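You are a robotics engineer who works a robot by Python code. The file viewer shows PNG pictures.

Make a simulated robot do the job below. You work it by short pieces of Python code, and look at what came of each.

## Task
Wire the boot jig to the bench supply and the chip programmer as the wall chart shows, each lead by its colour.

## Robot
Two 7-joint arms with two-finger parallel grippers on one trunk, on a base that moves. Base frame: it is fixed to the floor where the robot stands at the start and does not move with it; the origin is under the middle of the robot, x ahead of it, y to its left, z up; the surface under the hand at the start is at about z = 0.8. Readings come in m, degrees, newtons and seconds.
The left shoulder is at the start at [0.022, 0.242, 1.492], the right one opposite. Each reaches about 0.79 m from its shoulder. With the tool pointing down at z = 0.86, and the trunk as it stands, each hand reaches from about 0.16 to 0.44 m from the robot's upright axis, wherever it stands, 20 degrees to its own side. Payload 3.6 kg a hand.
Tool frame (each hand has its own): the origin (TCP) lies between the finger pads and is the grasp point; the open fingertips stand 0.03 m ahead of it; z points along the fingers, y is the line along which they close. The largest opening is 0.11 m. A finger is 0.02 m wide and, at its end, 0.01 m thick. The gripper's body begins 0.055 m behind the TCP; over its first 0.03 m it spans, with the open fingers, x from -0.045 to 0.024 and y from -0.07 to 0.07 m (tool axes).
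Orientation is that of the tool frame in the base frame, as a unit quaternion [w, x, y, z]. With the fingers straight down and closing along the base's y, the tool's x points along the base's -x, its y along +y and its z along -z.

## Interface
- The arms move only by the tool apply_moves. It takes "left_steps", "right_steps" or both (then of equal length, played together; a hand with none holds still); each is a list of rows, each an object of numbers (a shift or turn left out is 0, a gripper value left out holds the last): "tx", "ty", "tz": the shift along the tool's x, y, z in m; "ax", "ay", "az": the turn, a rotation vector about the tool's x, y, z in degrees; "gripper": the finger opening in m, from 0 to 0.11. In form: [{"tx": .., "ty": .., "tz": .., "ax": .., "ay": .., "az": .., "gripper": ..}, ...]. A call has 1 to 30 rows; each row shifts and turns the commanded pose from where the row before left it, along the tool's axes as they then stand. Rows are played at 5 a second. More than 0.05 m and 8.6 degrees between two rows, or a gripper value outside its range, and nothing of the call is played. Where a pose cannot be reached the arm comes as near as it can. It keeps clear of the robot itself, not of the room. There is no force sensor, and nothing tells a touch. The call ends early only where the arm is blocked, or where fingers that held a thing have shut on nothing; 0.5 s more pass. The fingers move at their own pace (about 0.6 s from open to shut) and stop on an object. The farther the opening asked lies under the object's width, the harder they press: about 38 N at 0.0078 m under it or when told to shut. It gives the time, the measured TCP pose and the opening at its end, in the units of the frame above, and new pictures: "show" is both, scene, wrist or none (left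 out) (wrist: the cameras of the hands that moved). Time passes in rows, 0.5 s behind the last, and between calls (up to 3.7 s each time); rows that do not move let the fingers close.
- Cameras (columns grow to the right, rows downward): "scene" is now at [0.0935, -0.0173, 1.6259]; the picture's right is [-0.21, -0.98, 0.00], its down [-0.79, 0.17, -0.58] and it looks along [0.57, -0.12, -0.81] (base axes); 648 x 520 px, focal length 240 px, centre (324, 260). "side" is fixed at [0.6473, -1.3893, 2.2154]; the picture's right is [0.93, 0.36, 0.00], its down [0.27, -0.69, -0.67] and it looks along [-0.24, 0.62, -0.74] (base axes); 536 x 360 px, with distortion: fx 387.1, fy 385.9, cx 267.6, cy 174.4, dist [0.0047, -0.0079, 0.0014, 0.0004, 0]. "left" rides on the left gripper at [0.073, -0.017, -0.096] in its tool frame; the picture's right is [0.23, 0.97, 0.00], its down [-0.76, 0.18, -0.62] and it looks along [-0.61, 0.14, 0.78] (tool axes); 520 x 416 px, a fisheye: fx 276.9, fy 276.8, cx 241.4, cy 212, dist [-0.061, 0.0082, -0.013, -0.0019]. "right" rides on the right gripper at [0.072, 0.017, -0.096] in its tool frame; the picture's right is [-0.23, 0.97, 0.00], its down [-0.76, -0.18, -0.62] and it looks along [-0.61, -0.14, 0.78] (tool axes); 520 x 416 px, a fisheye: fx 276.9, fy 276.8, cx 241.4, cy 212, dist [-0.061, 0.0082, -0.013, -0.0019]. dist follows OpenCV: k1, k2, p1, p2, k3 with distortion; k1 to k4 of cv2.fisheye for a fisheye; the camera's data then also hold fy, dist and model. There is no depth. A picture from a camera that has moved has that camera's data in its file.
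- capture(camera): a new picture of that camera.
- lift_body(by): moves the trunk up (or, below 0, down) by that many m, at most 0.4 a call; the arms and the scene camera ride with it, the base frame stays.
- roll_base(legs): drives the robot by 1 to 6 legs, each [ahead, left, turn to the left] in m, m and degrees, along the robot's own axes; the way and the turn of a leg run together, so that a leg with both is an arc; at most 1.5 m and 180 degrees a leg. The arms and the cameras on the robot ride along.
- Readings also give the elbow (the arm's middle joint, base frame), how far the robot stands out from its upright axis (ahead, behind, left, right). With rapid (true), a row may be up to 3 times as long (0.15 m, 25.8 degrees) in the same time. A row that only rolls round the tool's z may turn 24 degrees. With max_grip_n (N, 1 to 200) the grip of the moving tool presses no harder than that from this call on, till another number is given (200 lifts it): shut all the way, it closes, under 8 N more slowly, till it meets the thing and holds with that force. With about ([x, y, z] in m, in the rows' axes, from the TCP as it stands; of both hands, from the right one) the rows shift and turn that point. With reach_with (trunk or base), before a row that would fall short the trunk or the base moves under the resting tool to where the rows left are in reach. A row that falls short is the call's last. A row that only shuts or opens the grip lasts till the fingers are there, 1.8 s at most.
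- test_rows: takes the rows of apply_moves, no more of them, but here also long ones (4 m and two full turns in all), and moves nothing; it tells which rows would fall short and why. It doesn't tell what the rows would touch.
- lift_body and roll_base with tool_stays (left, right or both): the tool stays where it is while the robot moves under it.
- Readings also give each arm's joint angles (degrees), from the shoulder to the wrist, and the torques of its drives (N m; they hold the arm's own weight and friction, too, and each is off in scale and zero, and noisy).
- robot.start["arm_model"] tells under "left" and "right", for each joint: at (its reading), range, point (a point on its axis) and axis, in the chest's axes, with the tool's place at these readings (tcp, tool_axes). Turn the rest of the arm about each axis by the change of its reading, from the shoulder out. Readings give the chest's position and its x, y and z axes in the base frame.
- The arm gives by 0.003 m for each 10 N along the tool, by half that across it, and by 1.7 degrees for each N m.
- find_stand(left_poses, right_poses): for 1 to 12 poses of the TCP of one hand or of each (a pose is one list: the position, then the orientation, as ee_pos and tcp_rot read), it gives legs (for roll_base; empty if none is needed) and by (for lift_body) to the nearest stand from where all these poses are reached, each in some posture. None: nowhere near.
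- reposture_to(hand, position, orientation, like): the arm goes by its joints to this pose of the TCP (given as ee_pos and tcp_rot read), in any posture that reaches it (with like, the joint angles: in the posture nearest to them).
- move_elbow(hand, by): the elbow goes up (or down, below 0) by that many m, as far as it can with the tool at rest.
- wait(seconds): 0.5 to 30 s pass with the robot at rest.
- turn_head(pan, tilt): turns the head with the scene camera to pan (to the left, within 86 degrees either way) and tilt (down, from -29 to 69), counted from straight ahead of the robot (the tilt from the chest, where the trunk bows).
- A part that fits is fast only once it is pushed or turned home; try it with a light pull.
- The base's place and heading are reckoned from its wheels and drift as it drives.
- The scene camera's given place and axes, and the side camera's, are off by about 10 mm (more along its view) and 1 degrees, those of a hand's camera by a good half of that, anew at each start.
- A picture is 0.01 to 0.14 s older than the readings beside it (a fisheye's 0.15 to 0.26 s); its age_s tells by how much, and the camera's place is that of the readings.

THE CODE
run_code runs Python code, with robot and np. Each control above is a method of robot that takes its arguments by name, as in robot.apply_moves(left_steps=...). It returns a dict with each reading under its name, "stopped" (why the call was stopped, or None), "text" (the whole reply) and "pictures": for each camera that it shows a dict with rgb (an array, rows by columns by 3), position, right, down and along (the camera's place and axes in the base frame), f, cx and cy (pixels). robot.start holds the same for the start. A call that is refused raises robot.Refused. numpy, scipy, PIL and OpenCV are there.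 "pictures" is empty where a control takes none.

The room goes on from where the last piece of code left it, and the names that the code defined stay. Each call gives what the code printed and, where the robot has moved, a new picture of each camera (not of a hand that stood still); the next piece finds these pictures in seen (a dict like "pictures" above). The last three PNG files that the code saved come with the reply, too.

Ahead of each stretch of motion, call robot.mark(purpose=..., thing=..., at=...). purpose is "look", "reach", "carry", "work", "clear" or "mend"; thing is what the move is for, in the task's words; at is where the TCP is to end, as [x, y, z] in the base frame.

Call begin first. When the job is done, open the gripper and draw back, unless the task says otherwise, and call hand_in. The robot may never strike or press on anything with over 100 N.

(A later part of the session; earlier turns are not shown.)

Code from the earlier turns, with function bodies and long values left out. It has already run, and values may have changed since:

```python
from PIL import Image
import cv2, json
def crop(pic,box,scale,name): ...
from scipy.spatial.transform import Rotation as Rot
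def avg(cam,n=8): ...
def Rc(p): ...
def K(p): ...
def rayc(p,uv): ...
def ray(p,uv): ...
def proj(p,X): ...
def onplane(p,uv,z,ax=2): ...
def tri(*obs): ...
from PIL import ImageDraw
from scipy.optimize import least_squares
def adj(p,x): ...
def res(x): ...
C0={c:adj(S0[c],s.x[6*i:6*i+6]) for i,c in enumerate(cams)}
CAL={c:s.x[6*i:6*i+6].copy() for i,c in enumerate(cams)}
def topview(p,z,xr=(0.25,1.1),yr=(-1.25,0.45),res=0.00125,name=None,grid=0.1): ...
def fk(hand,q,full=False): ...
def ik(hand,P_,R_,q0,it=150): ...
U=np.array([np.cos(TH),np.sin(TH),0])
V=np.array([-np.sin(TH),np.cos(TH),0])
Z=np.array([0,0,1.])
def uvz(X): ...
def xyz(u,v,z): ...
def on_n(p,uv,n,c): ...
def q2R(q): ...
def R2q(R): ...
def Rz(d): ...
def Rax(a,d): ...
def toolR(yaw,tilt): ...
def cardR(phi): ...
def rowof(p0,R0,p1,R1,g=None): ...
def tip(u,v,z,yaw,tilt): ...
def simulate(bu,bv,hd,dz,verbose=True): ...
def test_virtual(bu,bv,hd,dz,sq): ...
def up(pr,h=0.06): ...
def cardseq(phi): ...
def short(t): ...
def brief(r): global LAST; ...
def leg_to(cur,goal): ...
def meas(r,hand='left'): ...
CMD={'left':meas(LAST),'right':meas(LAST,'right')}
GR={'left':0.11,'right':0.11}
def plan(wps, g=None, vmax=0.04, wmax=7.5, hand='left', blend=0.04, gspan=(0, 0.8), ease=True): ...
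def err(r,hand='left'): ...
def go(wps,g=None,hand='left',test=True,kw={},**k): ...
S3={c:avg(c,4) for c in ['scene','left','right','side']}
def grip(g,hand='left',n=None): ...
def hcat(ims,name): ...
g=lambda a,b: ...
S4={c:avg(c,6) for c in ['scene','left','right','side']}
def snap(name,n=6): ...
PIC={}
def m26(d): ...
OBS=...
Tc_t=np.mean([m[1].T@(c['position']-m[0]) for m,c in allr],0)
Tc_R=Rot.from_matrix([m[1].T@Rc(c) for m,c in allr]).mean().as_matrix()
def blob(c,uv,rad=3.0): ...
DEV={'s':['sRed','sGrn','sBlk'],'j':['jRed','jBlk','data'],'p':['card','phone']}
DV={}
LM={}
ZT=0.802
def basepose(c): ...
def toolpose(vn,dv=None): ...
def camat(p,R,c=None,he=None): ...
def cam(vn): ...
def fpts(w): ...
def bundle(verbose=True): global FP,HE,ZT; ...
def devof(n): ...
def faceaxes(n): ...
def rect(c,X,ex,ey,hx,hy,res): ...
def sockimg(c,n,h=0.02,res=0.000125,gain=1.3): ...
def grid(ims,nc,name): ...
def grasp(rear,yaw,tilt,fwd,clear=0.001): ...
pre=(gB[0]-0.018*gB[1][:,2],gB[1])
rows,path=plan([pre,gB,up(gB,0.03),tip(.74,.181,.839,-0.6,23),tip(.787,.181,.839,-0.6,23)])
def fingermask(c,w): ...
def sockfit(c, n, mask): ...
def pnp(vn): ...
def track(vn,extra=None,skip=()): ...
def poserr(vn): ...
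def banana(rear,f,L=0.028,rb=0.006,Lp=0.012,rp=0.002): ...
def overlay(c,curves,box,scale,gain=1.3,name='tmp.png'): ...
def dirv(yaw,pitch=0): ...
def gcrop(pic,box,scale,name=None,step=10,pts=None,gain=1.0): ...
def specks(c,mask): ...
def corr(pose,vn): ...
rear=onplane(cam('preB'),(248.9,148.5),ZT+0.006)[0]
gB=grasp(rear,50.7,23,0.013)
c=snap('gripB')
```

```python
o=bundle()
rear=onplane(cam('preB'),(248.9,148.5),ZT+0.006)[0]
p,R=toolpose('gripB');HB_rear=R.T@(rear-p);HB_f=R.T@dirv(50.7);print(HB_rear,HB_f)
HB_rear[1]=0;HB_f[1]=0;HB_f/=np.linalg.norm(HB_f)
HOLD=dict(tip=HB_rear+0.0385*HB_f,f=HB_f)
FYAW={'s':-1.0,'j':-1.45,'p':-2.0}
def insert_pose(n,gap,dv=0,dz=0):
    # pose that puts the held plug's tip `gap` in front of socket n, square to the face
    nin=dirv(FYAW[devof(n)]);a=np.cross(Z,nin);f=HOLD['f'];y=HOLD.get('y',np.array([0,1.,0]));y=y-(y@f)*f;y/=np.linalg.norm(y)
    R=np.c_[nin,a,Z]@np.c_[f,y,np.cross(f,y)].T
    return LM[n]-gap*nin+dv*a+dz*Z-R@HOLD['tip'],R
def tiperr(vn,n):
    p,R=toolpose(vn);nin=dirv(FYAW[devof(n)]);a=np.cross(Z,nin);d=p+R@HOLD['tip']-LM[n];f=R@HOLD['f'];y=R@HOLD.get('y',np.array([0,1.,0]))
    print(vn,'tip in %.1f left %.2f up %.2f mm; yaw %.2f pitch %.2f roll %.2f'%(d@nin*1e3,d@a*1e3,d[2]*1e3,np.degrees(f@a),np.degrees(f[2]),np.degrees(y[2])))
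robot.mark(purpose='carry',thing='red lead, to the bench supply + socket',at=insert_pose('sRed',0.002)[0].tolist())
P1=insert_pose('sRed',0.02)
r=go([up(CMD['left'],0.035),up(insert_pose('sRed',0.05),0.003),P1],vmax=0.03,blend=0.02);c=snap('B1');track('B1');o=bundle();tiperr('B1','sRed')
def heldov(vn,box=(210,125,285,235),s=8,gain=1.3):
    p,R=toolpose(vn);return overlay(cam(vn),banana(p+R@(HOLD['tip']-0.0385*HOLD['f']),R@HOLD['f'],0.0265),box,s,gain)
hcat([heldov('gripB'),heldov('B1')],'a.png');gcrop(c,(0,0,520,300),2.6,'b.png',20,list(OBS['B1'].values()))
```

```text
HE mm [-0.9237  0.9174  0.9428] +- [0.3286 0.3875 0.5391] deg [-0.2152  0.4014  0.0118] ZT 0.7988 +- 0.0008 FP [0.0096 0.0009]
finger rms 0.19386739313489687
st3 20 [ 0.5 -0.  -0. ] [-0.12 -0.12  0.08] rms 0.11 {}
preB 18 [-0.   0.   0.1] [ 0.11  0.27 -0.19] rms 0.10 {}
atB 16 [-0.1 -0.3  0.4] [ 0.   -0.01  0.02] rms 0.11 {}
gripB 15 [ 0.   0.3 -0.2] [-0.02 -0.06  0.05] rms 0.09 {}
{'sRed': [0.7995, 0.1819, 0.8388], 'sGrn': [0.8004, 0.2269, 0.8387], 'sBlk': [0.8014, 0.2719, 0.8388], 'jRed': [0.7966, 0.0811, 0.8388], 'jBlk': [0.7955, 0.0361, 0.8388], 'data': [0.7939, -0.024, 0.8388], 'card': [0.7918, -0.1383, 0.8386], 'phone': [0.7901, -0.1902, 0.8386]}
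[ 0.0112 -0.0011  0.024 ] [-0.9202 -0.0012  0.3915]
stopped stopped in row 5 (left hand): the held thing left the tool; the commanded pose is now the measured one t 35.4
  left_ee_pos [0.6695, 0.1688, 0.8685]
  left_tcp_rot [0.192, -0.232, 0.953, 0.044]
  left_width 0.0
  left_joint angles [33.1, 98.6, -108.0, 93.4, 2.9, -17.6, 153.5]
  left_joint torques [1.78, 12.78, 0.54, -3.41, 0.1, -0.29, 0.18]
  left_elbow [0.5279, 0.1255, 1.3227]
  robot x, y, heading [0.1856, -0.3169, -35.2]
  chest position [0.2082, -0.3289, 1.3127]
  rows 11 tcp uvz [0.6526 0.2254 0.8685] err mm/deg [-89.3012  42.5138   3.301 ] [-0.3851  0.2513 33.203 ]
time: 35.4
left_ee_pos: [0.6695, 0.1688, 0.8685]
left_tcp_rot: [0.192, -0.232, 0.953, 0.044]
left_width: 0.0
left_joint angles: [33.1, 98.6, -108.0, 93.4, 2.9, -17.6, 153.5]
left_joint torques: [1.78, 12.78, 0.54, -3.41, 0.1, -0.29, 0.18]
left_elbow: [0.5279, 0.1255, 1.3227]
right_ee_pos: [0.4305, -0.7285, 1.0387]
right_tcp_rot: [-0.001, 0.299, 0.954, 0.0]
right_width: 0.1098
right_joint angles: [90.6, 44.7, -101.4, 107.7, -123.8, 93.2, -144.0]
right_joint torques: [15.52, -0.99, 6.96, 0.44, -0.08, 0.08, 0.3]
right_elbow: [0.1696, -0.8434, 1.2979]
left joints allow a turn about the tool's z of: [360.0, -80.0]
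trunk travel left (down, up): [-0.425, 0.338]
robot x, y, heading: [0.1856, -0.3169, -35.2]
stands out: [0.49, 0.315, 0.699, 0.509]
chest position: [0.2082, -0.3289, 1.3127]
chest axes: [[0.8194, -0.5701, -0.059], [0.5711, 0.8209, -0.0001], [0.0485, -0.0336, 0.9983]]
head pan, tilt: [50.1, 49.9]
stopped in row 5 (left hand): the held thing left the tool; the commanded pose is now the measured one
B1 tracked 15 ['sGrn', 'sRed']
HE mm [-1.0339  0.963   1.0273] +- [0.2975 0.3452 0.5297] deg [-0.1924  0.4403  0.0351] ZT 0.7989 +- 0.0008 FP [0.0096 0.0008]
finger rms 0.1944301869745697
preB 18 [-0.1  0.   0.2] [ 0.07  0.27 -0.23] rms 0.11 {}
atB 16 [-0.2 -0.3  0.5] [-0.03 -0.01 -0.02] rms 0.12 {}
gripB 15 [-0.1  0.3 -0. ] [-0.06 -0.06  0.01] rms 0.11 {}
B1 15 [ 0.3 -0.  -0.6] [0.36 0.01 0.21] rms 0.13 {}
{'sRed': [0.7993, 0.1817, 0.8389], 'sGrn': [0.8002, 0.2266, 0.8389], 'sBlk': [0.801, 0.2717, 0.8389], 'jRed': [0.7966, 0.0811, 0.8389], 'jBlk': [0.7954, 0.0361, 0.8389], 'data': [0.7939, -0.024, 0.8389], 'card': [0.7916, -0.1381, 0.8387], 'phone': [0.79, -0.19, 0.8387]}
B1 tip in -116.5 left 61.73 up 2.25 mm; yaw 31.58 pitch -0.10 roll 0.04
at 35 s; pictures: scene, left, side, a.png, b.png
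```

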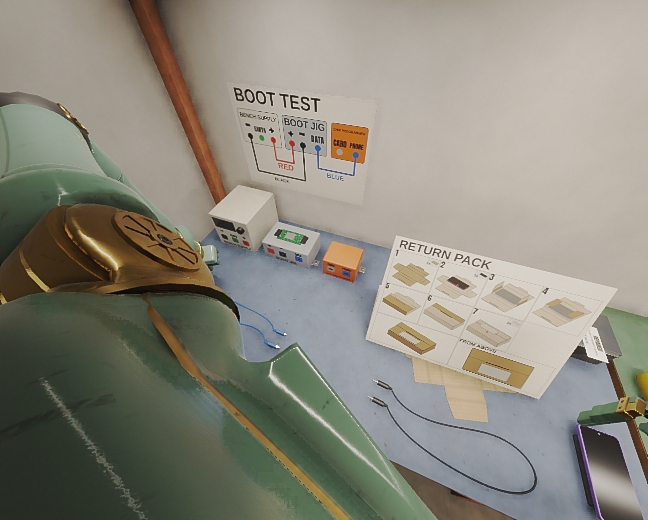

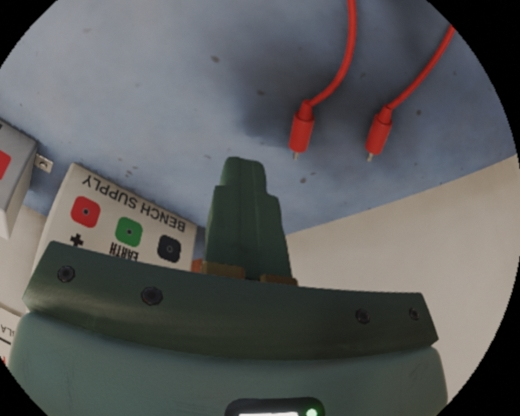

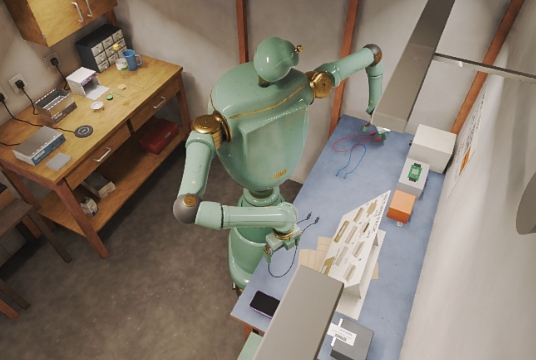

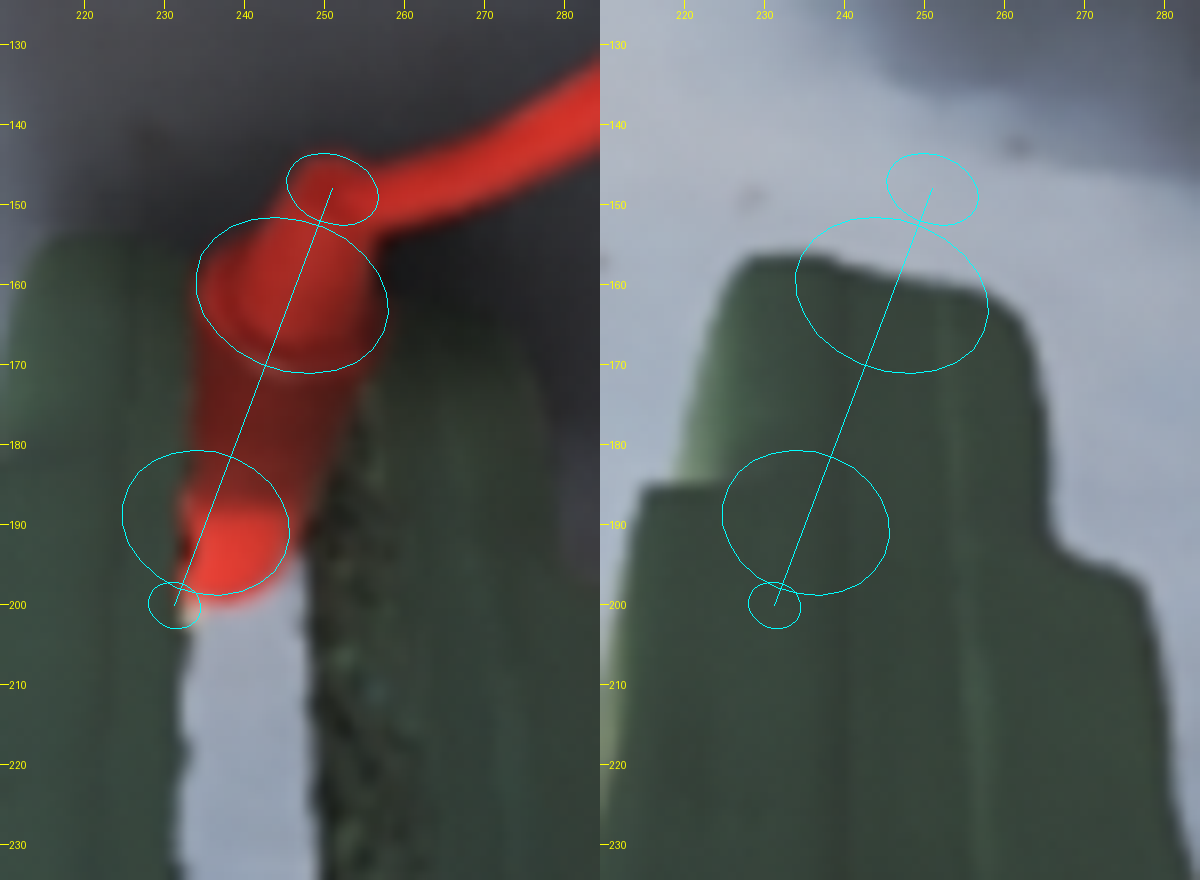

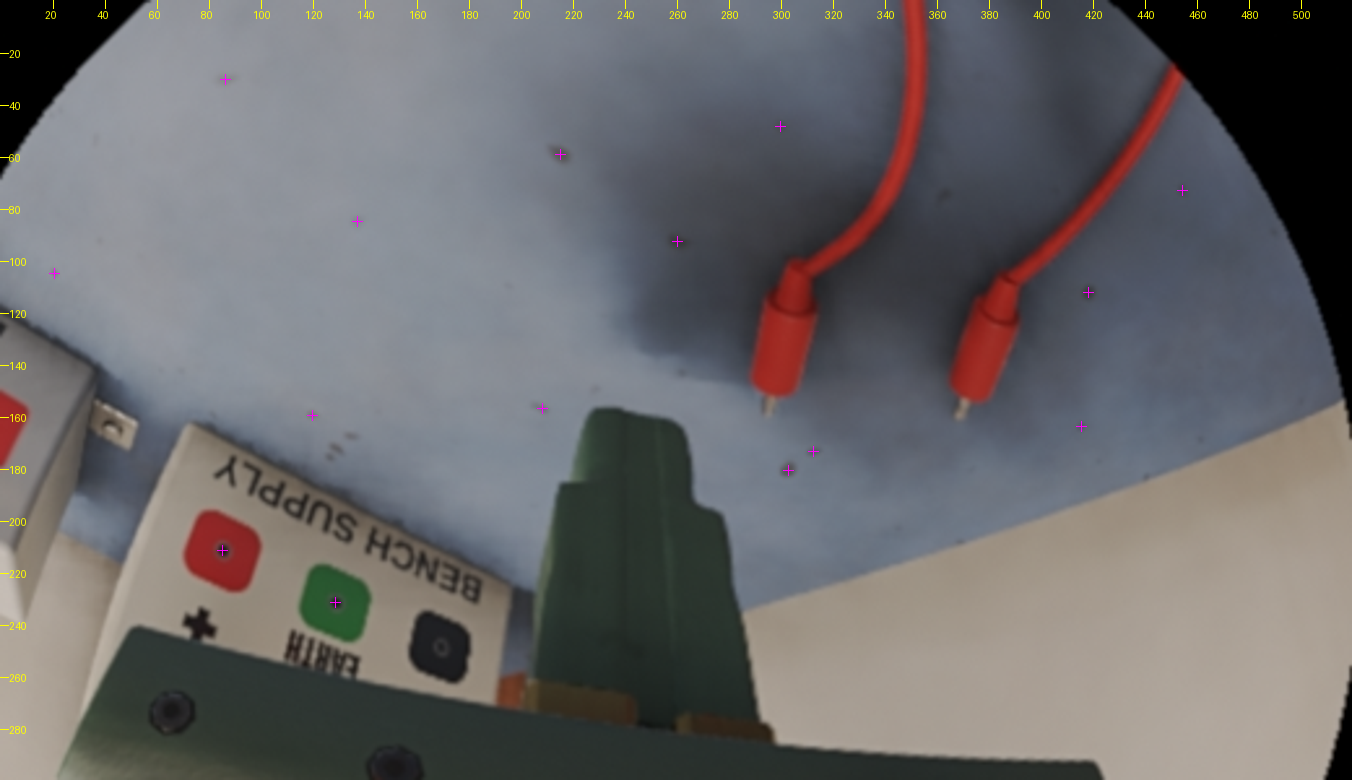

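```python
CMD['left']=toolpose('B1');PIC['B1']['cmd']=CMD['left']
def go(wps,g=None,hand='left',test=True,kw={},**k):
    rows,path=plan(wps,g,hand=hand,**k)
    assert len(rows)<=30,len(rows)
    if test:
        t=robot.test_rows(**{hand+'_steps':rows})['text']
        if 'every row is in reach' not in t: raise RuntimeError('not played: '+t)
    r=robot.apply_moves(**{hand+'_steps':rows},**kw)
    CMD[hand]=path[-1]
    if g is not None:GR[hand]=g
    brief(r);print('  rows',len(rows),'tcp uvz',uvz(meas(r,hand)[0]),'err mm/deg',*err(r,hand))
    if r.get('stopped'):
        CMD[hand]=meas(r,hand);raise RuntimeError(r['stopped'])
    return r
def brief(r):
    global LAST
    LAST=r;print('t',r.get('time'),'stopped',r.get('stopped'),'w',r['left_width'],'q',r['left_joint angles'],'tau',r['left_joint torques'],'elbow',np.round(uvz(r['left_elbow']),2))
ns=dirv(-1.1)
print('supply TFR',uvz(on_n(cam('st1'),(477.6,245.3),ns,LM['sRed']@ns)),'BFR',uvz(on_n(cam('st1'),(473,92),ns,LM['sRed']@ns)),uvz(on_n(cam('B1'),[(72,162),(196.5,225.5)],ns,LM['sRed']@ns)))
for d in (0.01,0.015,0.02):print('knob',d,uvz(on_n(cam('st3'),[(30.5,247),(33,233.5),(29,260.5)],ns,LM['sRed']@ns-d)))
print('plug now',uvz(onplane(cam('B1'),[(303,114.5),(297.5,146),(295.3,157)],ZT+0.0058)),'A',uvz(onplane(cam('B1'),[(382.5,118.5),(372.8,148.5),(368.8,158.5)],ZT+0.0058)))
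def box(p,R,xr,yr,zr):
    c=lambda i,j,k:p+R@np.array([xr[i],yr[j],zr[k]])
    return [np.array([c(0,0,k),c(1,0,k),c(1,1,k),c(0,1,k),c(0,0,k)]) for k in (0,1)]+[np.array([c(i,j,0),c(i,j,1)]) for i in (0,1) for j in (0,1)]
def handmodel(p,R,w): return box(p,R,(-.024,.024),(-.062,.062),(-.055,-.115))+box(p,R,(-.045,-.024),(-.025,.025),(-.07,-.11))+box(p,R,(-.01,.01),(-w/2-.01,-w/2),(.03,-.05))
def from_cam(c): R=Rc(c)@Tc_R.T;return c['position']-R@Tc_t,R
i1=overlay(adj(S3['scene'],CAL['scene']),handmodel(*from_cam(S3['left']),0.04),(285,140,345,230),11,1)
i2=gcrop(S3['scene'],(285,140,345,230),11)
hcat([i1,i2],'a.png')
hcat([overlay(C0['side'],handmodel(*meas(robot.start,'right'),0.11),(310,80,350,135),16,1),gcrop(C0['side'],(310,80,350,135),16)],'b.png')
hcat([gcrop(S4['left'],(0,105,100,225),7),gcrop(S4['side'],(360,195,420,245),11)],'c.png')
```

```text
supply TFR [[0.7967 0.0432 1.0001]] BFR [[0.7987 0.1514 0.8017]] [[0.7988 0.1518 0.8026]
 [0.8016 0.2989 0.8025]]
knob 0.01 [[0.7893 0.1802 0.9055]
 [0.7893 0.1788 0.8931]
 [0.7893 0.1823 0.9176]]
knob 0.015 [[0.7843 0.1794 0.9063]
 [0.7843 0.1779 0.8941]
 [0.7843 0.1814 0.9181]]
knob 0.02 [[0.7793 0.1785 0.907 ]
 [0.7792 0.1771 0.895 ]
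 [0.7793 0.1805 0.9186]]
plug now [[0.6287 0.2441 0.8047]
 [0.6473 0.264  0.8047]
 [0.655  0.2719 0.8047]] A [[0.5895 0.2735 0.8047]
 [0.6063 0.2951 0.8047]
 [0.6131 0.3031 0.8047]]
at 35 s; pictures: a.png, b.png, c.png
```

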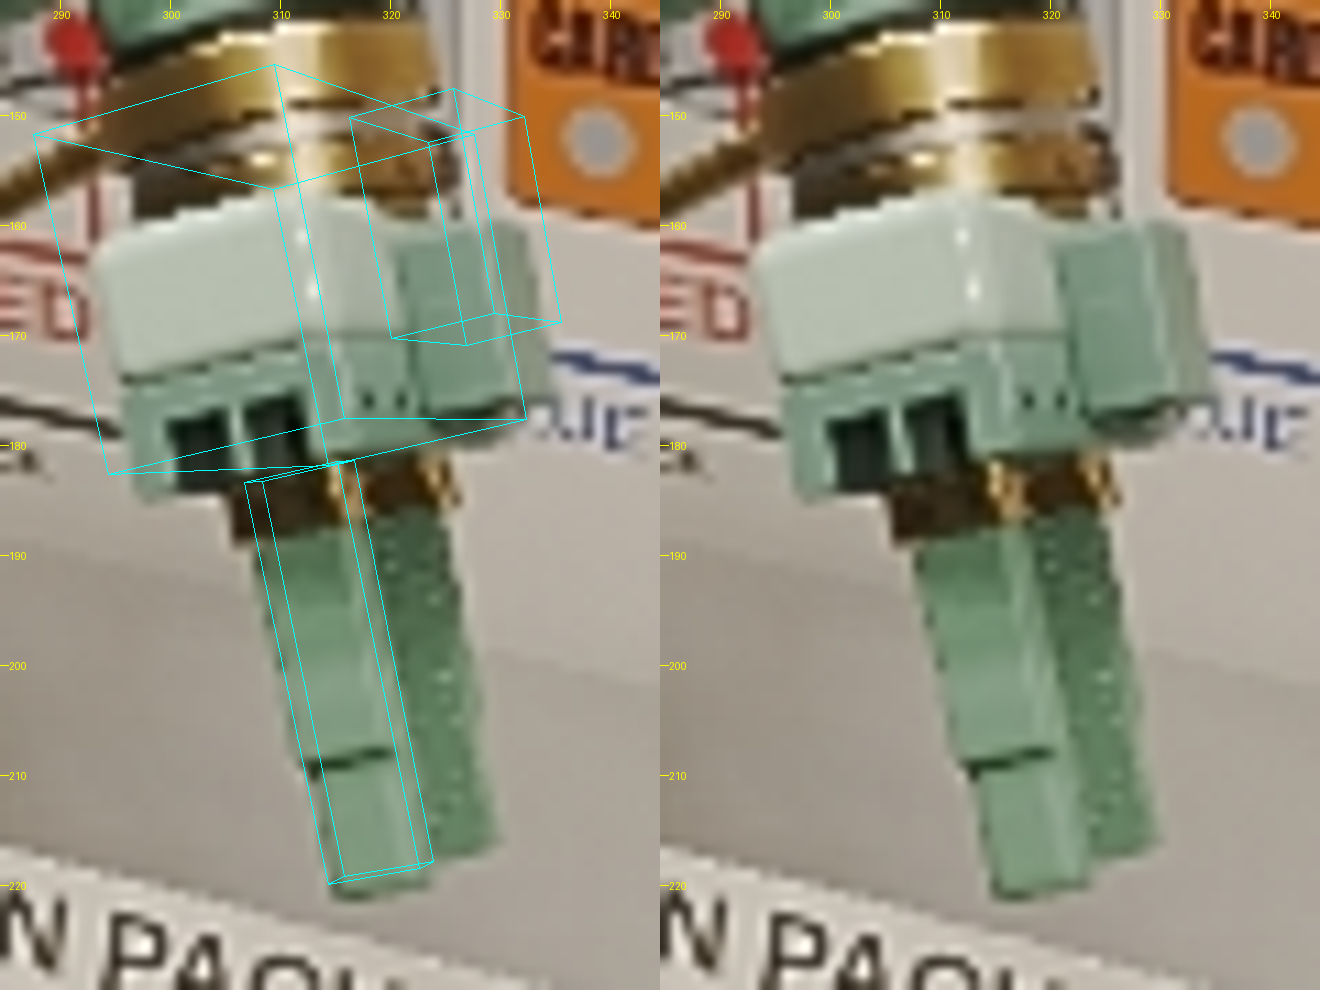

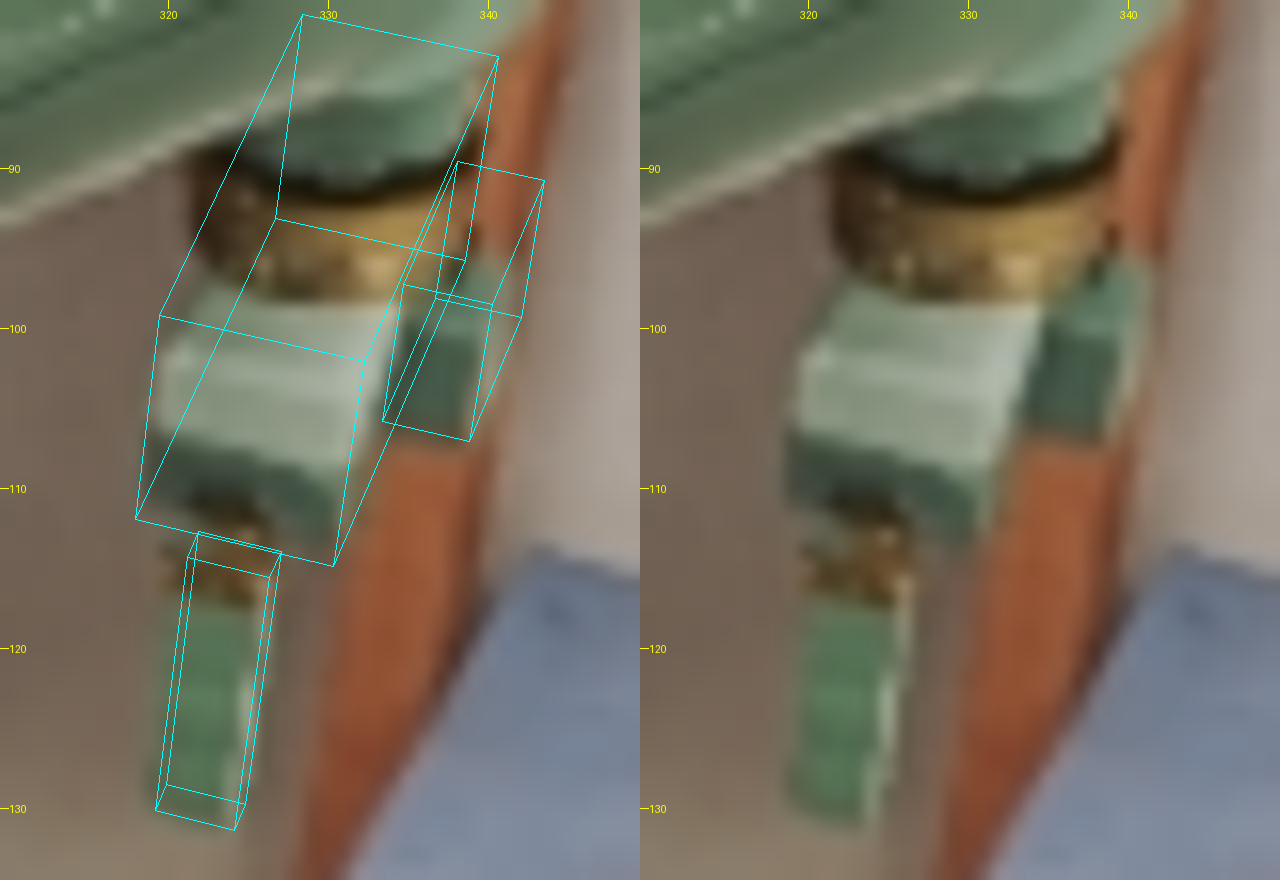

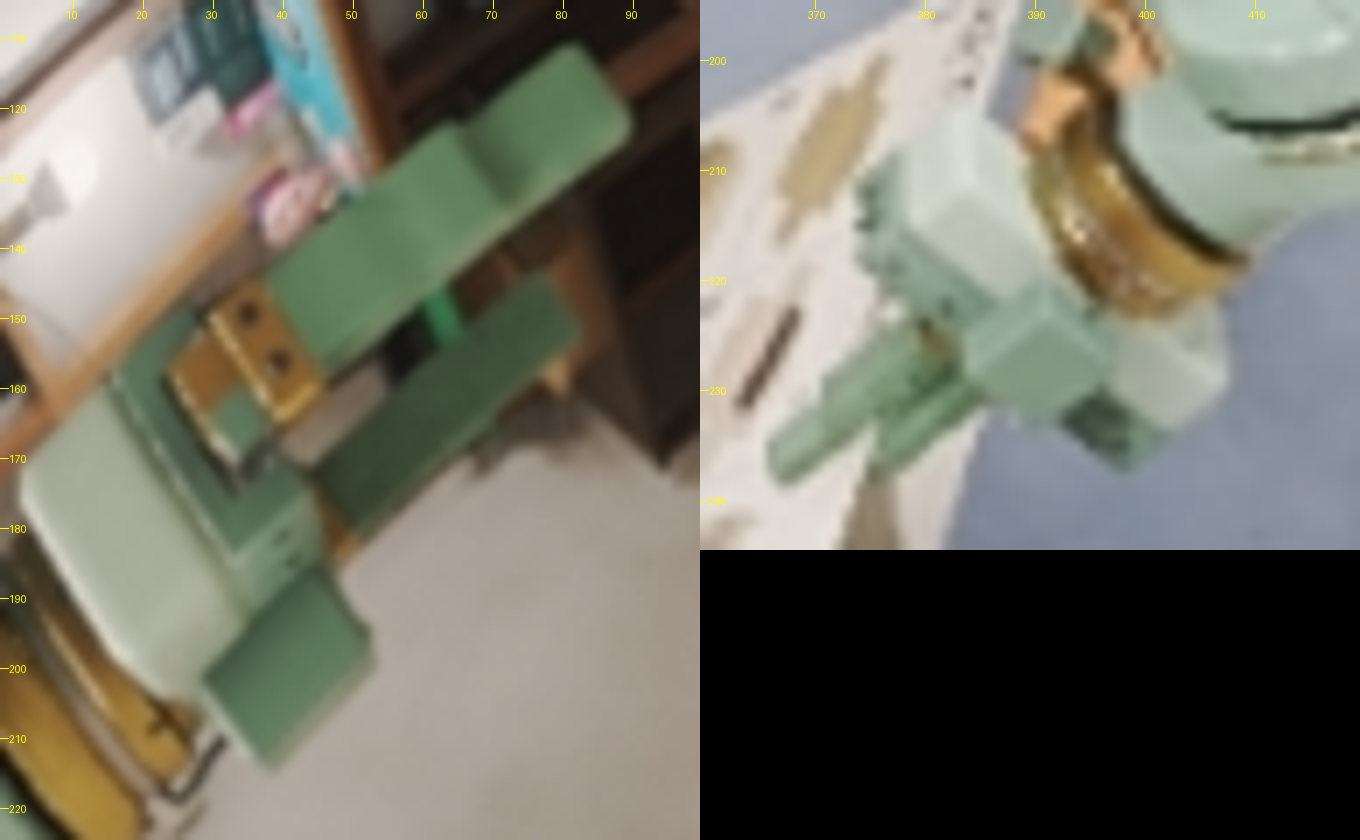

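```python
rear=xyz(.6287,.2441,ZT+.0058);yawB=46.8
gB=grasp(rear,yawB,3,0.013,clear=-0.0003)
robot.mark(purpose='mend',thing='red lead, first plug',at=gB[0].tolist())
pre=(gB[0]-0.018*gB[1][:,2],gB[1])
rows,path=plan([pre,gB,up(gB,0.03),tip(.74,.081,.839,-1.5,3),tip(.784,.081,.839,-1.5,3)]);t=robot.test_rows(left_steps=rows)['text'];print(short(t))
assert 'every' in t
r=go([pre],0.027,vmax=0.03,gspan=(0,0.5));c=snap('preB2');track('preB2');print(uvz(poserr('preB2')[0])*1e3)
overlay(cam('preB2'),banana(rear,dirv(yawB),0.027,0.0058,0.011)+banana(xyz(.5895,.2735,ZT+.0058),dirv(51.6),0.027,0.0058,0.011),(200,100,345,220),9,name='a.png')
```

```text
every row is in reach
t 37.7 stopped None w 0.0265 q [-67.7, 98.8, -22.6, 73.0, 10.1, 20.5, 155.2] tau [3.14, 4.75, -1.83, -4.56, 0.24, -0.21, 0.13] elbow [0.56 0.14 1.3 ]
  rows 6 tcp uvz [0.635  0.252  0.8483] err mm/deg [-0.8804  0.2152  1.2171] [-0.5741 -0.2199 -0.0781]
preB2 tracked 16 []
[ 0.8769 -0.3043  0.8272]
at 38 s; pictures: scene, left, side, a.png
```

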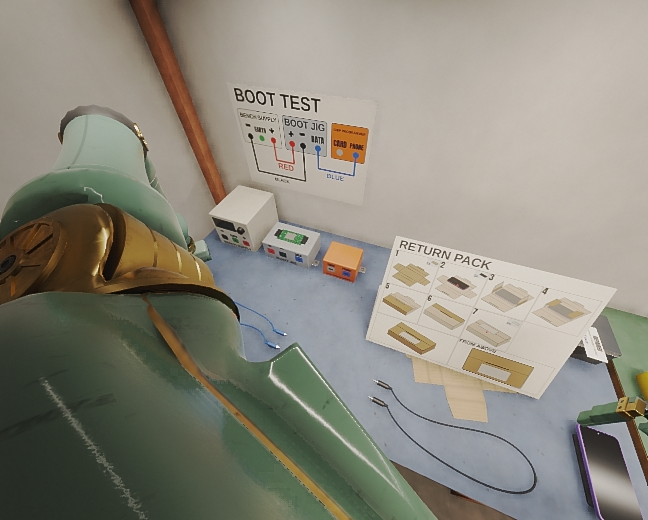

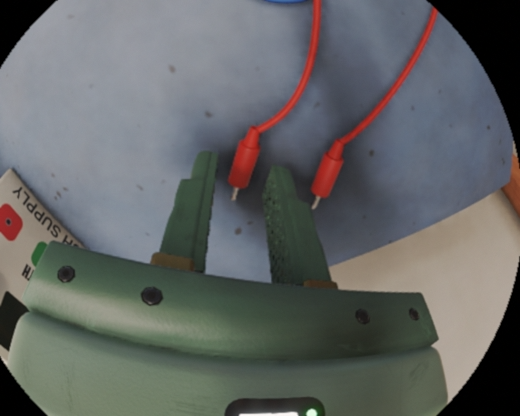

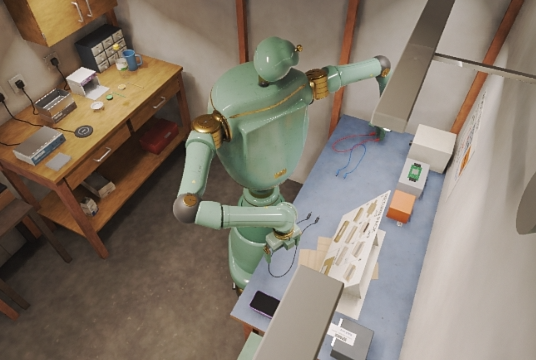

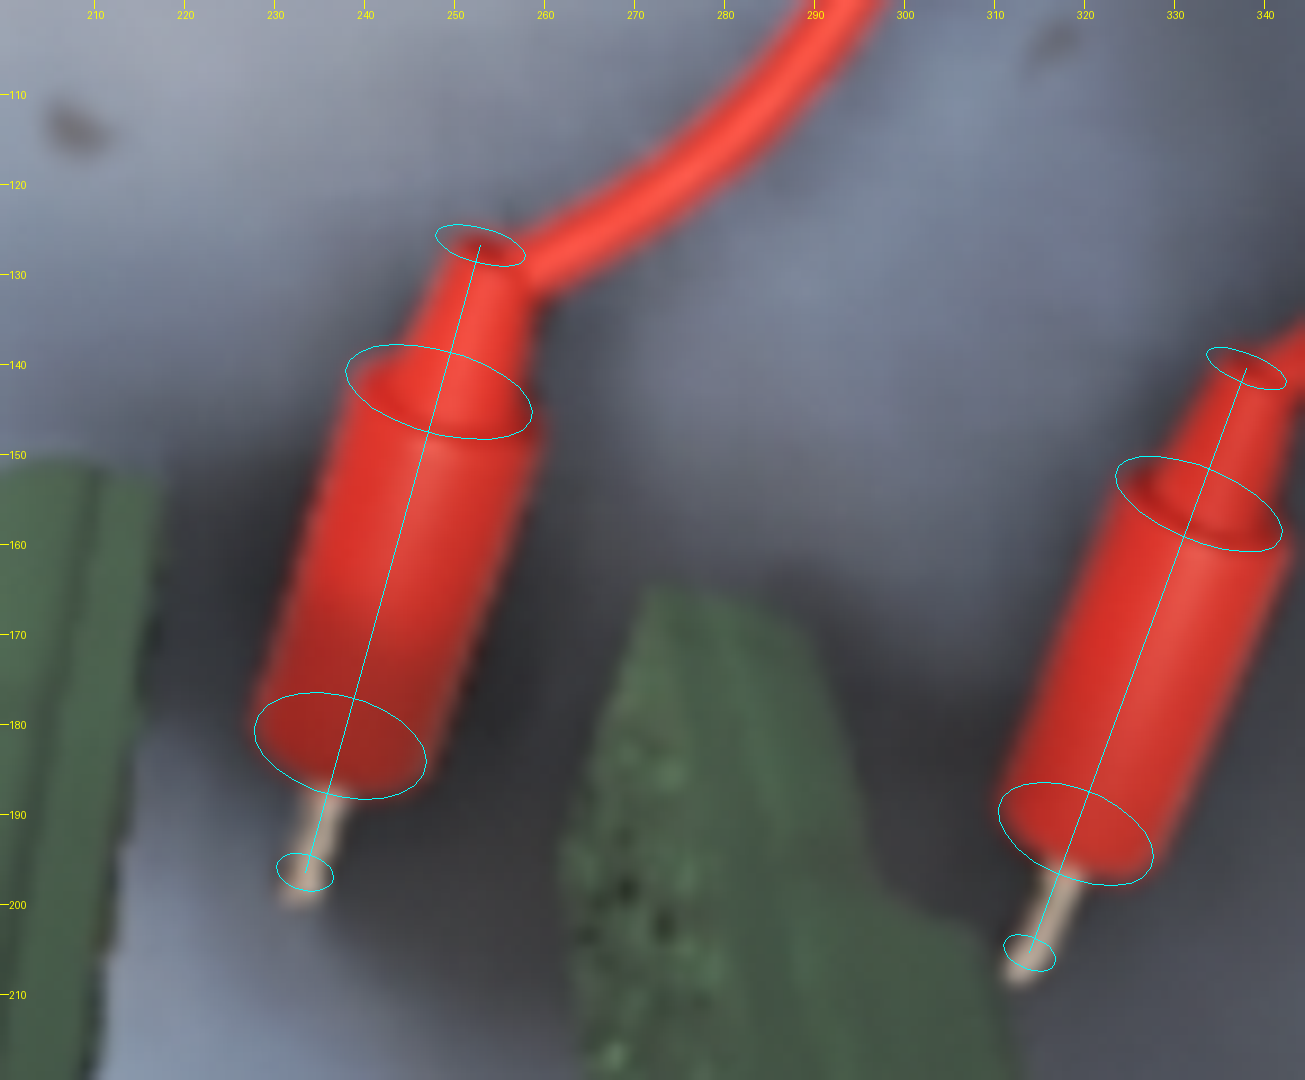

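```python
o=bundle()
BAN=dict(L=0.026,rb=0.006,Lp=0.0143,rp=0.0018)
X=onplane(cam('preB2'),[(248.6,143.4),(233.0,198.6)],ZT+0.006);rear=X[0];d=uvz(X[1]-X[0]);yawB=np.degrees(np.arctan2(d[1],d[0]));print(uvz(rear),yawB,np.linalg.norm(d))
gB=grasp(rear,yawB,3,0.013,clear=-0.0003)
r=go([corr(gB,'preB2')],vmax=0.012);c=snap('atB2');track('atB2');print('off grasp',uvz(toolpose('atB2')[0]-gB[0])*1e3)
r=grip(0.0);c=snap('gripB2');track('gripB2')
hcat([overlay(cam(v),banana(rear,dirv(yawB),**BAN),(210,125,285,235),9) for v in ('atB2','gripB2')],'a.png')
```

```text
HE mm [-1.0899  0.954   0.9609] +- [0.2779 0.2972 0.4948] deg [-0.2004  0.4631  0.0262] ZT 0.7990 +- 0.0007 FP [0.0096 0.0009]
finger rms 0.1960880690480162
atB 16 [-0.3 -0.2  0.5] [-0.04 -0.01  0.01] rms 0.13 {}
gripB 15 [-0.2  0.4  0. ] [-0.06 -0.07  0.04] rms 0.11 {}
B1 16 [ 0.1  0.1 -0.6] [ 0.39 -0.    0.23] rms 0.12 {}
preB2 16 [ 1.3 -0.6 -0.3] [-0.03 -0.02 -0.06] rms 0.10 {}
{'sRed': [0.7993, 0.1819, 0.839], 'sGrn': [0.8002, 0.2269, 0.8389], 'sBlk': [0.801, 0.2719, 0.8389], 'jRed': [0.7964, 0.0812, 0.839], 'jBlk': [0.7953, 0.0362, 0.839], 'data': [0.7938, -0.0238, 0.839], 'card': [0.7916, -0.138, 0.8388], 'phone': [0.79, -0.1899, 0.8388]}
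[0.6285 0.2444 0.805 ] 46.71234095209447 0.039455350294025984
Traceback (most recent call last):
  File "code30", line 6, in <module>
    r=go([corr(gB,'preB2')],vmax=0.012);c=snap('atB2');track('atB2');print('off grasp',uvz(toolpose('atB2')[0]-gB[0])*1e3)
  File "code28", line 8, in go
    if 'every row is in reach' not in t: raise RuntimeError('not played: '+t)
                                         ^^^^^^^^^^^^^^^^^^^^^^^^^^^^^^^^^^^^
RuntimeError: not played: left hand would fall short: row 3 (row 3: joint 1, 7 at its end (1 is at the shoulder); short by 0.007 m and 0.0 degrees; another posture of the arm reaches the last pose; with reach_with the robot looks for a place from which the rows are in reach)
at 38 s; pictures: scene, side
```

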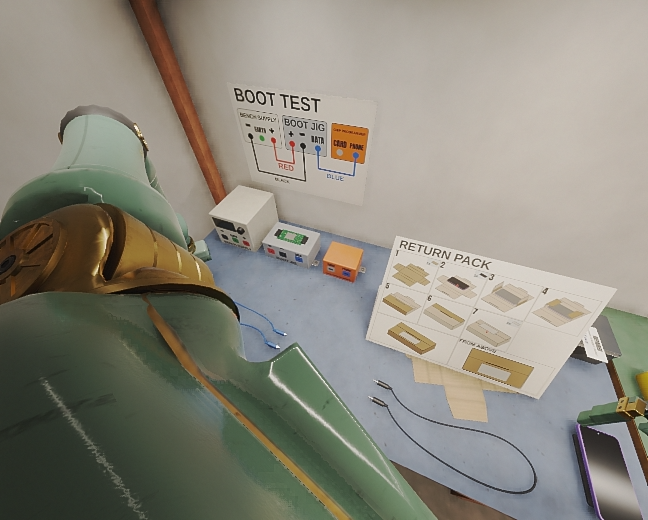

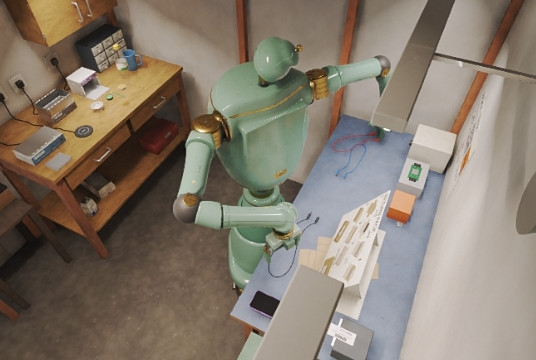

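```python
def chest(r=None):
    r=r or LAST;A=np.array(r['chest axes']).T;u_,s_,vt=np.linalg.svd(A);return np.array(r['chest position']),u_@vt
def selfmotion(q,n=14,step=14):
    pc,A=chest();p,R=fk('left',q)
    for sg in (1,-1):
        qq=np.array(q,float);prev=None
        for i in range(n*7):
            p1,R1,pts,axs=fk('left',qq,True);J=np.r_[np.cross(axs,p1-pts).T,0.3*axs.T];nv=np.linalg.svd(J)[2][-1]
            if prev is None: nv*=sg
            elif nv@prev<0:nv=-nv
            prev=nv;e=np.r_[p-p1,0.3*Rot.from_matrix(R@R1.T).as_rotvec()]
            qq=qq+nv*step/7+np.degrees(np.linalg.pinv(J)@e)
            if i%7==6:print(sg,np.round(qq),np.round(uvz(pc+A@pts[3]),3))
print(uvz(LAST['left_elbow']));selfmotion(LAST['left_joint angles'],16,16)
```

```text
[0.5615 0.1367 1.2962]
1 [-61.  97. -26.  73.  -1.  20. 163.] [0.556 0.142 1.298]
1 [-52.  95. -33.  73. -10.  20. 170.] [0.548 0.147 1.298]
1 [-41.  94. -41.  73. -16.  20. 175.] [0.543 0.151 1.297]
1 [-30.  93. -51.  73. -21.  21. 178.] [0.539 0.154 1.297]
1 [-18.  93. -61.  73. -24.  21. 181.] [0.536 0.156 1.296]
1 [ -7.  93. -72.  73. -27.  21. 183.] [0.533 0.157 1.296]
1 [  5.  93. -83.  73. -30.  21. 184.] [0.531 0.158 1.296]
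1 [ 16.  92. -94.  73. -32.  22. 186.] [0.529 0.159 1.295]
1 [  28.   93. -104.   73.  -34.   22.  187.] [0.527 0.161 1.295]
1 [  39.   93. -115.   73.  -36.   22.  189.] [0.525 0.162 1.294]
1 [  51.   93. -126.   73.  -39.   23.  190.] [0.522 0.163 1.294]
1 [  62.   94. -136.   73.  -43.   23.  193.] [0.519 0.165 1.293]
1 [  74.   95. -145.   73.  -48.   24.  195.] [0.514 0.168 1.292]
1 [  85.   96. -153.   73.  -55.   26.  199.] [0.506 0.171 1.289]
1 [  94.   99. -158.   73.  -65.   29.  204.] [0.493 0.177 1.284]
1 [ 102.  104. -160.   73.  -77.   34.  207.] [0.476 0.183 1.276]
-1 [-73. 101. -21.  73.  22.  22. 146.] [0.572 0.13  1.296]
-1 [-78. 104. -20.  73.  33.  24. 137.] [0.582 0.12  1.294]
-1 [-83. 108. -21.  73.  45.  27. 129.] [0.594 0.108 1.289]
-1 [-89. 112. -23.  73.  56.  32. 121.] [0.608 0.093 1.282]
-1 [-94. 118. -26.  73.  66.  39. 115.] [0.621 0.073 1.269]
-1 [-101.  124.  -31.   73.   74.   48.  111.] [0.633 0.051 1.251]
-1 [-107.  130.  -36.   73.   81.   57.  108.] [0.639 0.027 1.226]
-1 [-115.  136.  -41.   73.   88.   67.  107.] [0.639 0.005 1.198]
-1 [-122.  141.  -48.   73.   93.   77.  107.] [ 0.631 -0.013  1.167]
-1 [-130.  146.  -55.   73.   99.   86.  108.] [ 0.616 -0.026  1.135]
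-1 [-138.  151.  -62.   73.  106.   95.  111.] [ 0.594 -0.034  1.105]
-1 [-146.  154.  -70.   73.  112.  102.  114.] [ 0.567 -0.034  1.079]
-1 [-154.  156.  -78.   73.  120.  108.  118.] [ 0.536 -0.028  1.058]
-1 [-163.  157.  -85.   73.  129.  112.  124.] [ 0.505 -0.017  1.044]
-1 [-171.  157.  -93.   73.  138.  114.  131.] [ 0.475 -0.001  1.037]
-1 [-178.  157. -100.   73.  148.  114.  139.] [0.449 0.018 1.036]
at 38 s; pictures: none, as the robot has not moved
```

```python
def testseq(wps,**k):
    p,R=CMD['left'];rows=[]
    for P1,R1 in wps:rows.append(rowof(p,R,P1,R1));p,R=P1,R1
    return short(robot.test_rows(left_steps=rows)['text'])
gA=grasp(xyz(.5895,.2735,0),51.6,25,0.0155,0)
for d in (0.0,0.02,0.04,0.06,0.08):
    w=[CMD['left'],gB,up(gB,0.035),tip(.74,.081,.837,-1.5,3),tip(.784,.081,.837,-1.5,3),tip(.76,.09,.88,-1.5,3),up(gA,0.03),gA,up(gA,0.035),tip(.74,.181,.84,-1,25),tip(.79,.181,.84,-1,25)]
    print(d,testseq([up(x,d) for x in w]))
```

```text
0.0 row 2, 4, 5, 8 (row 2: joint 1, 7 at its end; short by 0.009 m and 0.0 degrees; another posture of t
0.02 row 5 (row 5: joint 1 at its end; short by 0.005 m and 0.0 degrees; another posture of the arm reach
0.04 every row is in reach
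0.06 every row is in reach
0.08 every row is in reach
at 38 s; pictures: scene, side
```

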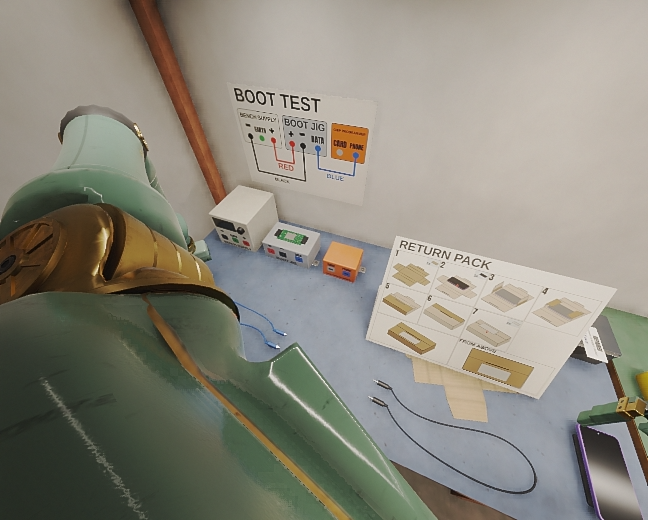

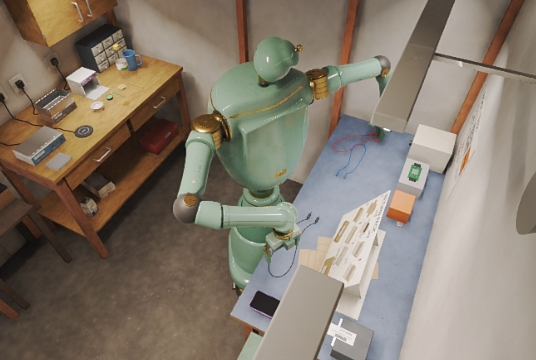

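```python
robot.mark(purpose='mend',thing='red lead, first plug',at=gB[0].tolist())
r=robot.lift_body(by=-0.06,tool_stays='left');brief(r);print(err(r),r['chest position'],r['right_ee_pos'])
c=snap('preB3');track('preB3');print(uvz(poserr('preB3')[0])*1e3)
assert np.linalg.norm(poserr('preB3')[0])<0.004
r=go([corr(gB,'preB3')],vmax=0.012);c=snap('atB2');track('atB2');print('off grasp',uvz(toolpose('atB2')[0]-gB[0])*1e3)
overlay(cam('atB2'),banana(rear,dirv(yawB),**BAN),(200,125,295,235),9,name='a.png')
```

```text
t 39.4 stopped None w 0.0265 q [-35.9, 107.8, -58.5, 83.6, 29.3, 23.8, 137.0] tau [2.55, 11.4, -1.96, -4.8, 0.09, -0.15, 0.2] elbow [0.59 0.12 1.3 ]
(array([-0.906 ,  0.5141,  1.7171]), array([-0.4185, -0.2718, -0.1834])) [0.2194, -0.3362, 1.252] [0.4296, -0.7282, 0.9814]
preB3 tracked 16 []
[0.7826 0.4563 1.8369]
t 40.4 stopped None w 0.0265 q [-41.1, 105.0, -52.3, 80.9, 26.0, 22.1, 140.5] tau [3.48, 9.58, -1.58, -3.72, 0.37, 0.06, 0.15] elbow [0.59 0.12 1.28]
  rows 4 tcp uvz [0.635  0.2535 0.8304] err mm/deg [-0.5965  1.1628  3.0601] [-0.3573 -0.3077 -0.3114]
atB2 tracked 12 []
off grasp [-1.0978  0.5056  1.3311]
at 40 s; pictures: scene, right, left, side, a.png
```

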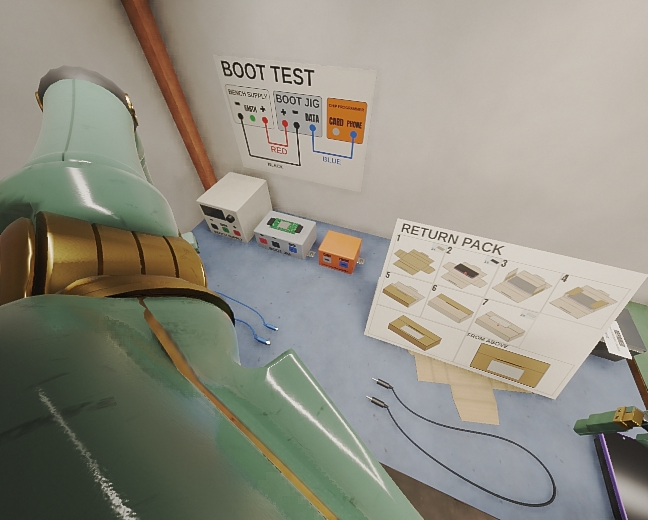

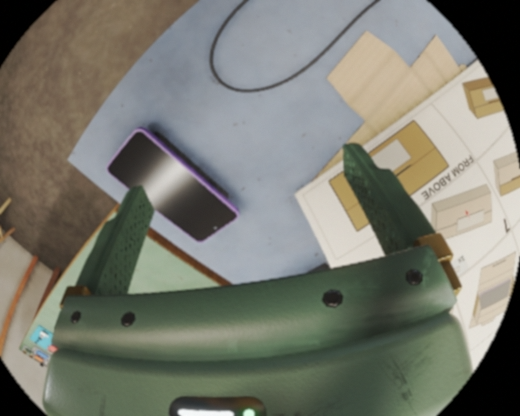

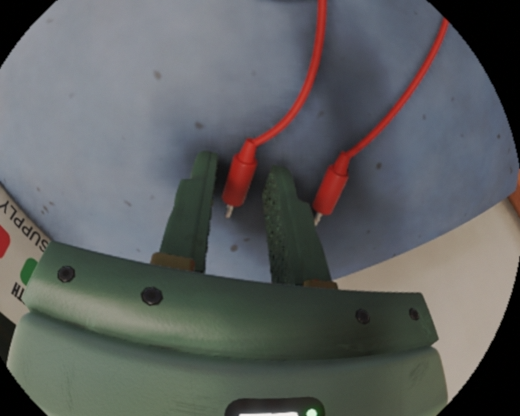

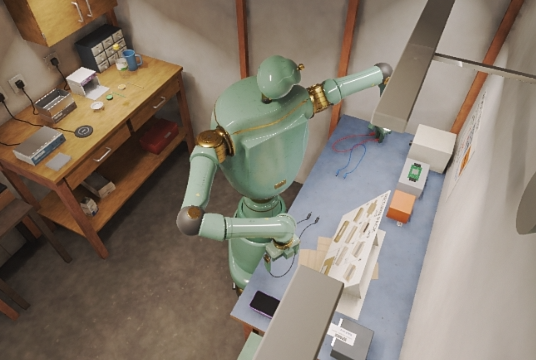

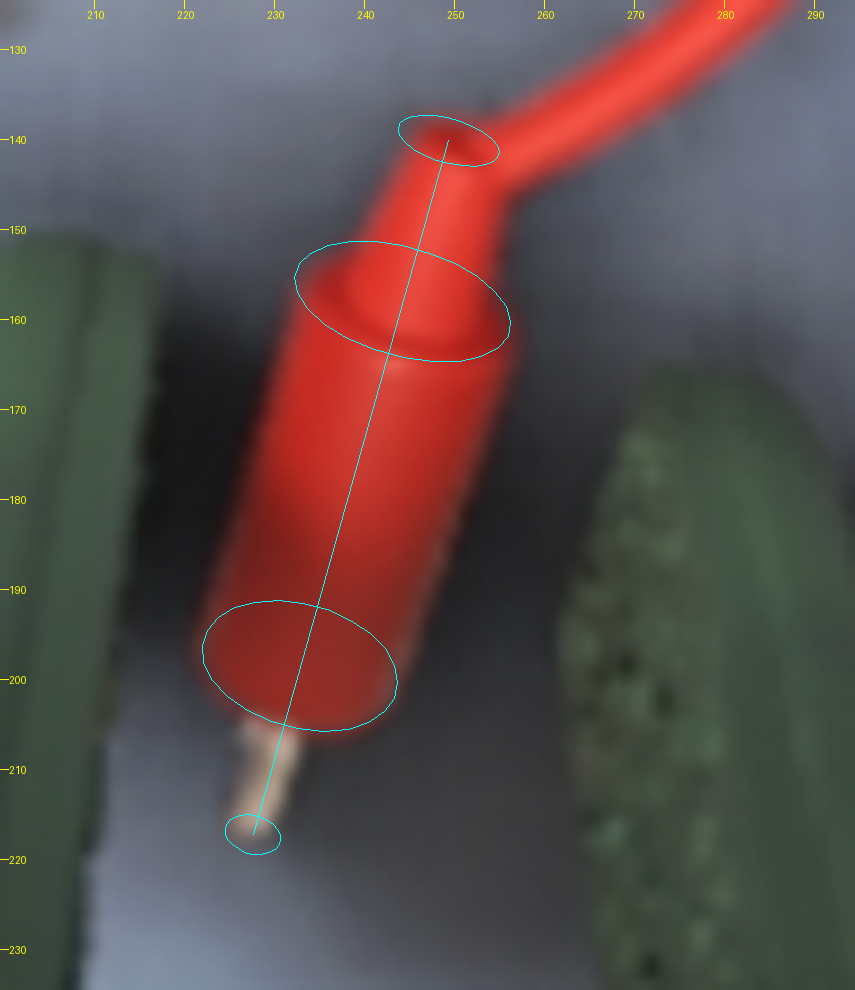

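```python
r=grip(0.0);c=snap('gripB2');track('gripB2')
BAN=dict(L=0.026,rb=0.006,Lp=0.013,rp=0.0018)
def sethold(vn,rear,f,total):
    p,R=toolpose(vn);a=R.T@(rear-p);ff=R.T@f;print('in hand before centring',a,ff);a[1]=0;ff[1]=0;ff/=np.linalg.norm(ff)
    HOLD.clear();HOLD.update(tip=a+total*ff,f=ff,total=total)
sethold('gripB2',rear,dirv(yawB),0.039)
def heldov(vn,box=(210,125,285,245),s=8,gain=1.3,model=None):
    p,R=toolpose(vn);model=model or (lambda a,f:banana(a,f,**BAN))
    return overlay(cam(vn),model(p+R@(HOLD['tip']-HOLD['total']*HOLD['f']),R@HOLD['f']),box,s,gain)
robot.mark(purpose='carry',thing='red lead, to the boot jig + socket',at=insert_pose('jRed',0.002)[0].tolist())
r=go([up(CMD['left'],0.04),up(insert_pose('jRed',0.045),0.003),insert_pose('jRed',0.018)],vmax=0.025,blend=0.02);c=snap('B2');track('B2');o=bundle();tiperr('B2','jRed')
hcat([heldov('gripB2'),heldov('B2')],'a.png');gcrop(c,(0,0,520,300),2.6,'b.png',20,list(OBS['B2'].values()))
```

```text
t 41.3 stopped None w 0.0105 q [-41.8, 105.2, -51.8, 80.8, 25.6, 22.3, 141.1] tau [2.6, 8.91, -1.61, -3.59, 0.12, -0.08, 0.21] elbow [0.58 0.12 1.28]
  err [ 0.8354 -0.3203  2.6601] [-0.2536 -0.0033 -0.1956]
gripB2 tracked 13 []
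in hand before centring [0.0122 0.0001 0.0249] [-0.9987  0.0014  0.0518]
t 44.2 stopped None w 0.0105 q [-52.1, 127.9, -30.1, 93.8, 17.2, 16.4, 125.7] tau [9.71, 7.33, -1.54, -4.61, 0.27, -0.04, 0.25] elbow [0.66 0.02 1.32]
  rows 13 tcp uvz [0.7514 0.0819 0.867 ] err mm/deg [ 1.0481 -0.4801  2.5228] [-0.5183  0.2007 -0.4302]
B2 tracked 16 ['data', 'sBlk', 'sGrn', 'sRed']
HE mm [-1.2729  0.8363  0.7151] +- [0.2182 0.2288 0.4302] deg [-0.2589  0.5353 -0.0038] ZT 0.7989 +- 0.0006 FP [0.0096 0.0009]
finger rms 0.20946883255247403
preB3 16 [ 1.4 -0.5 -0.4] [-0.   -0.03 -0.  ] rms 0.07 {}
atB2 12 [0.6 0.3 0.2] [-0.    0.02  0.06] rms 0.11 {}
gripB2 13 [-0.3  0.5  0. ] [-0.08 -0.12  0.01] rms 0.10 {}
B2 16 [-1.6  0.   0.7] [0.04 0.01 0.06] rms 0.17 {}
{'sRed': [0.7991, 0.1818, 0.839], 'sGrn': [0.8, 0.2269, 0.8389], 'sBlk': [0.801, 0.2722, 0.839], 'jRed': [0.7966, 0.0813, 0.8389], 'jBlk': [0.7956, 0.0364, 0.8389], 'data': [0.7943, -0.0238, 0.8389], 'card': [0.7922, -0.1381, 0.8387], 'phone': [0.7906, -0.1901, 0.8387]}
B2 tip in -19.3 left -1.49 up 2.46 mm; yaw -0.27 pitch -0.19 roll -0.44
at 44 s; pictures: scene, left, side, a.png, b.png
```

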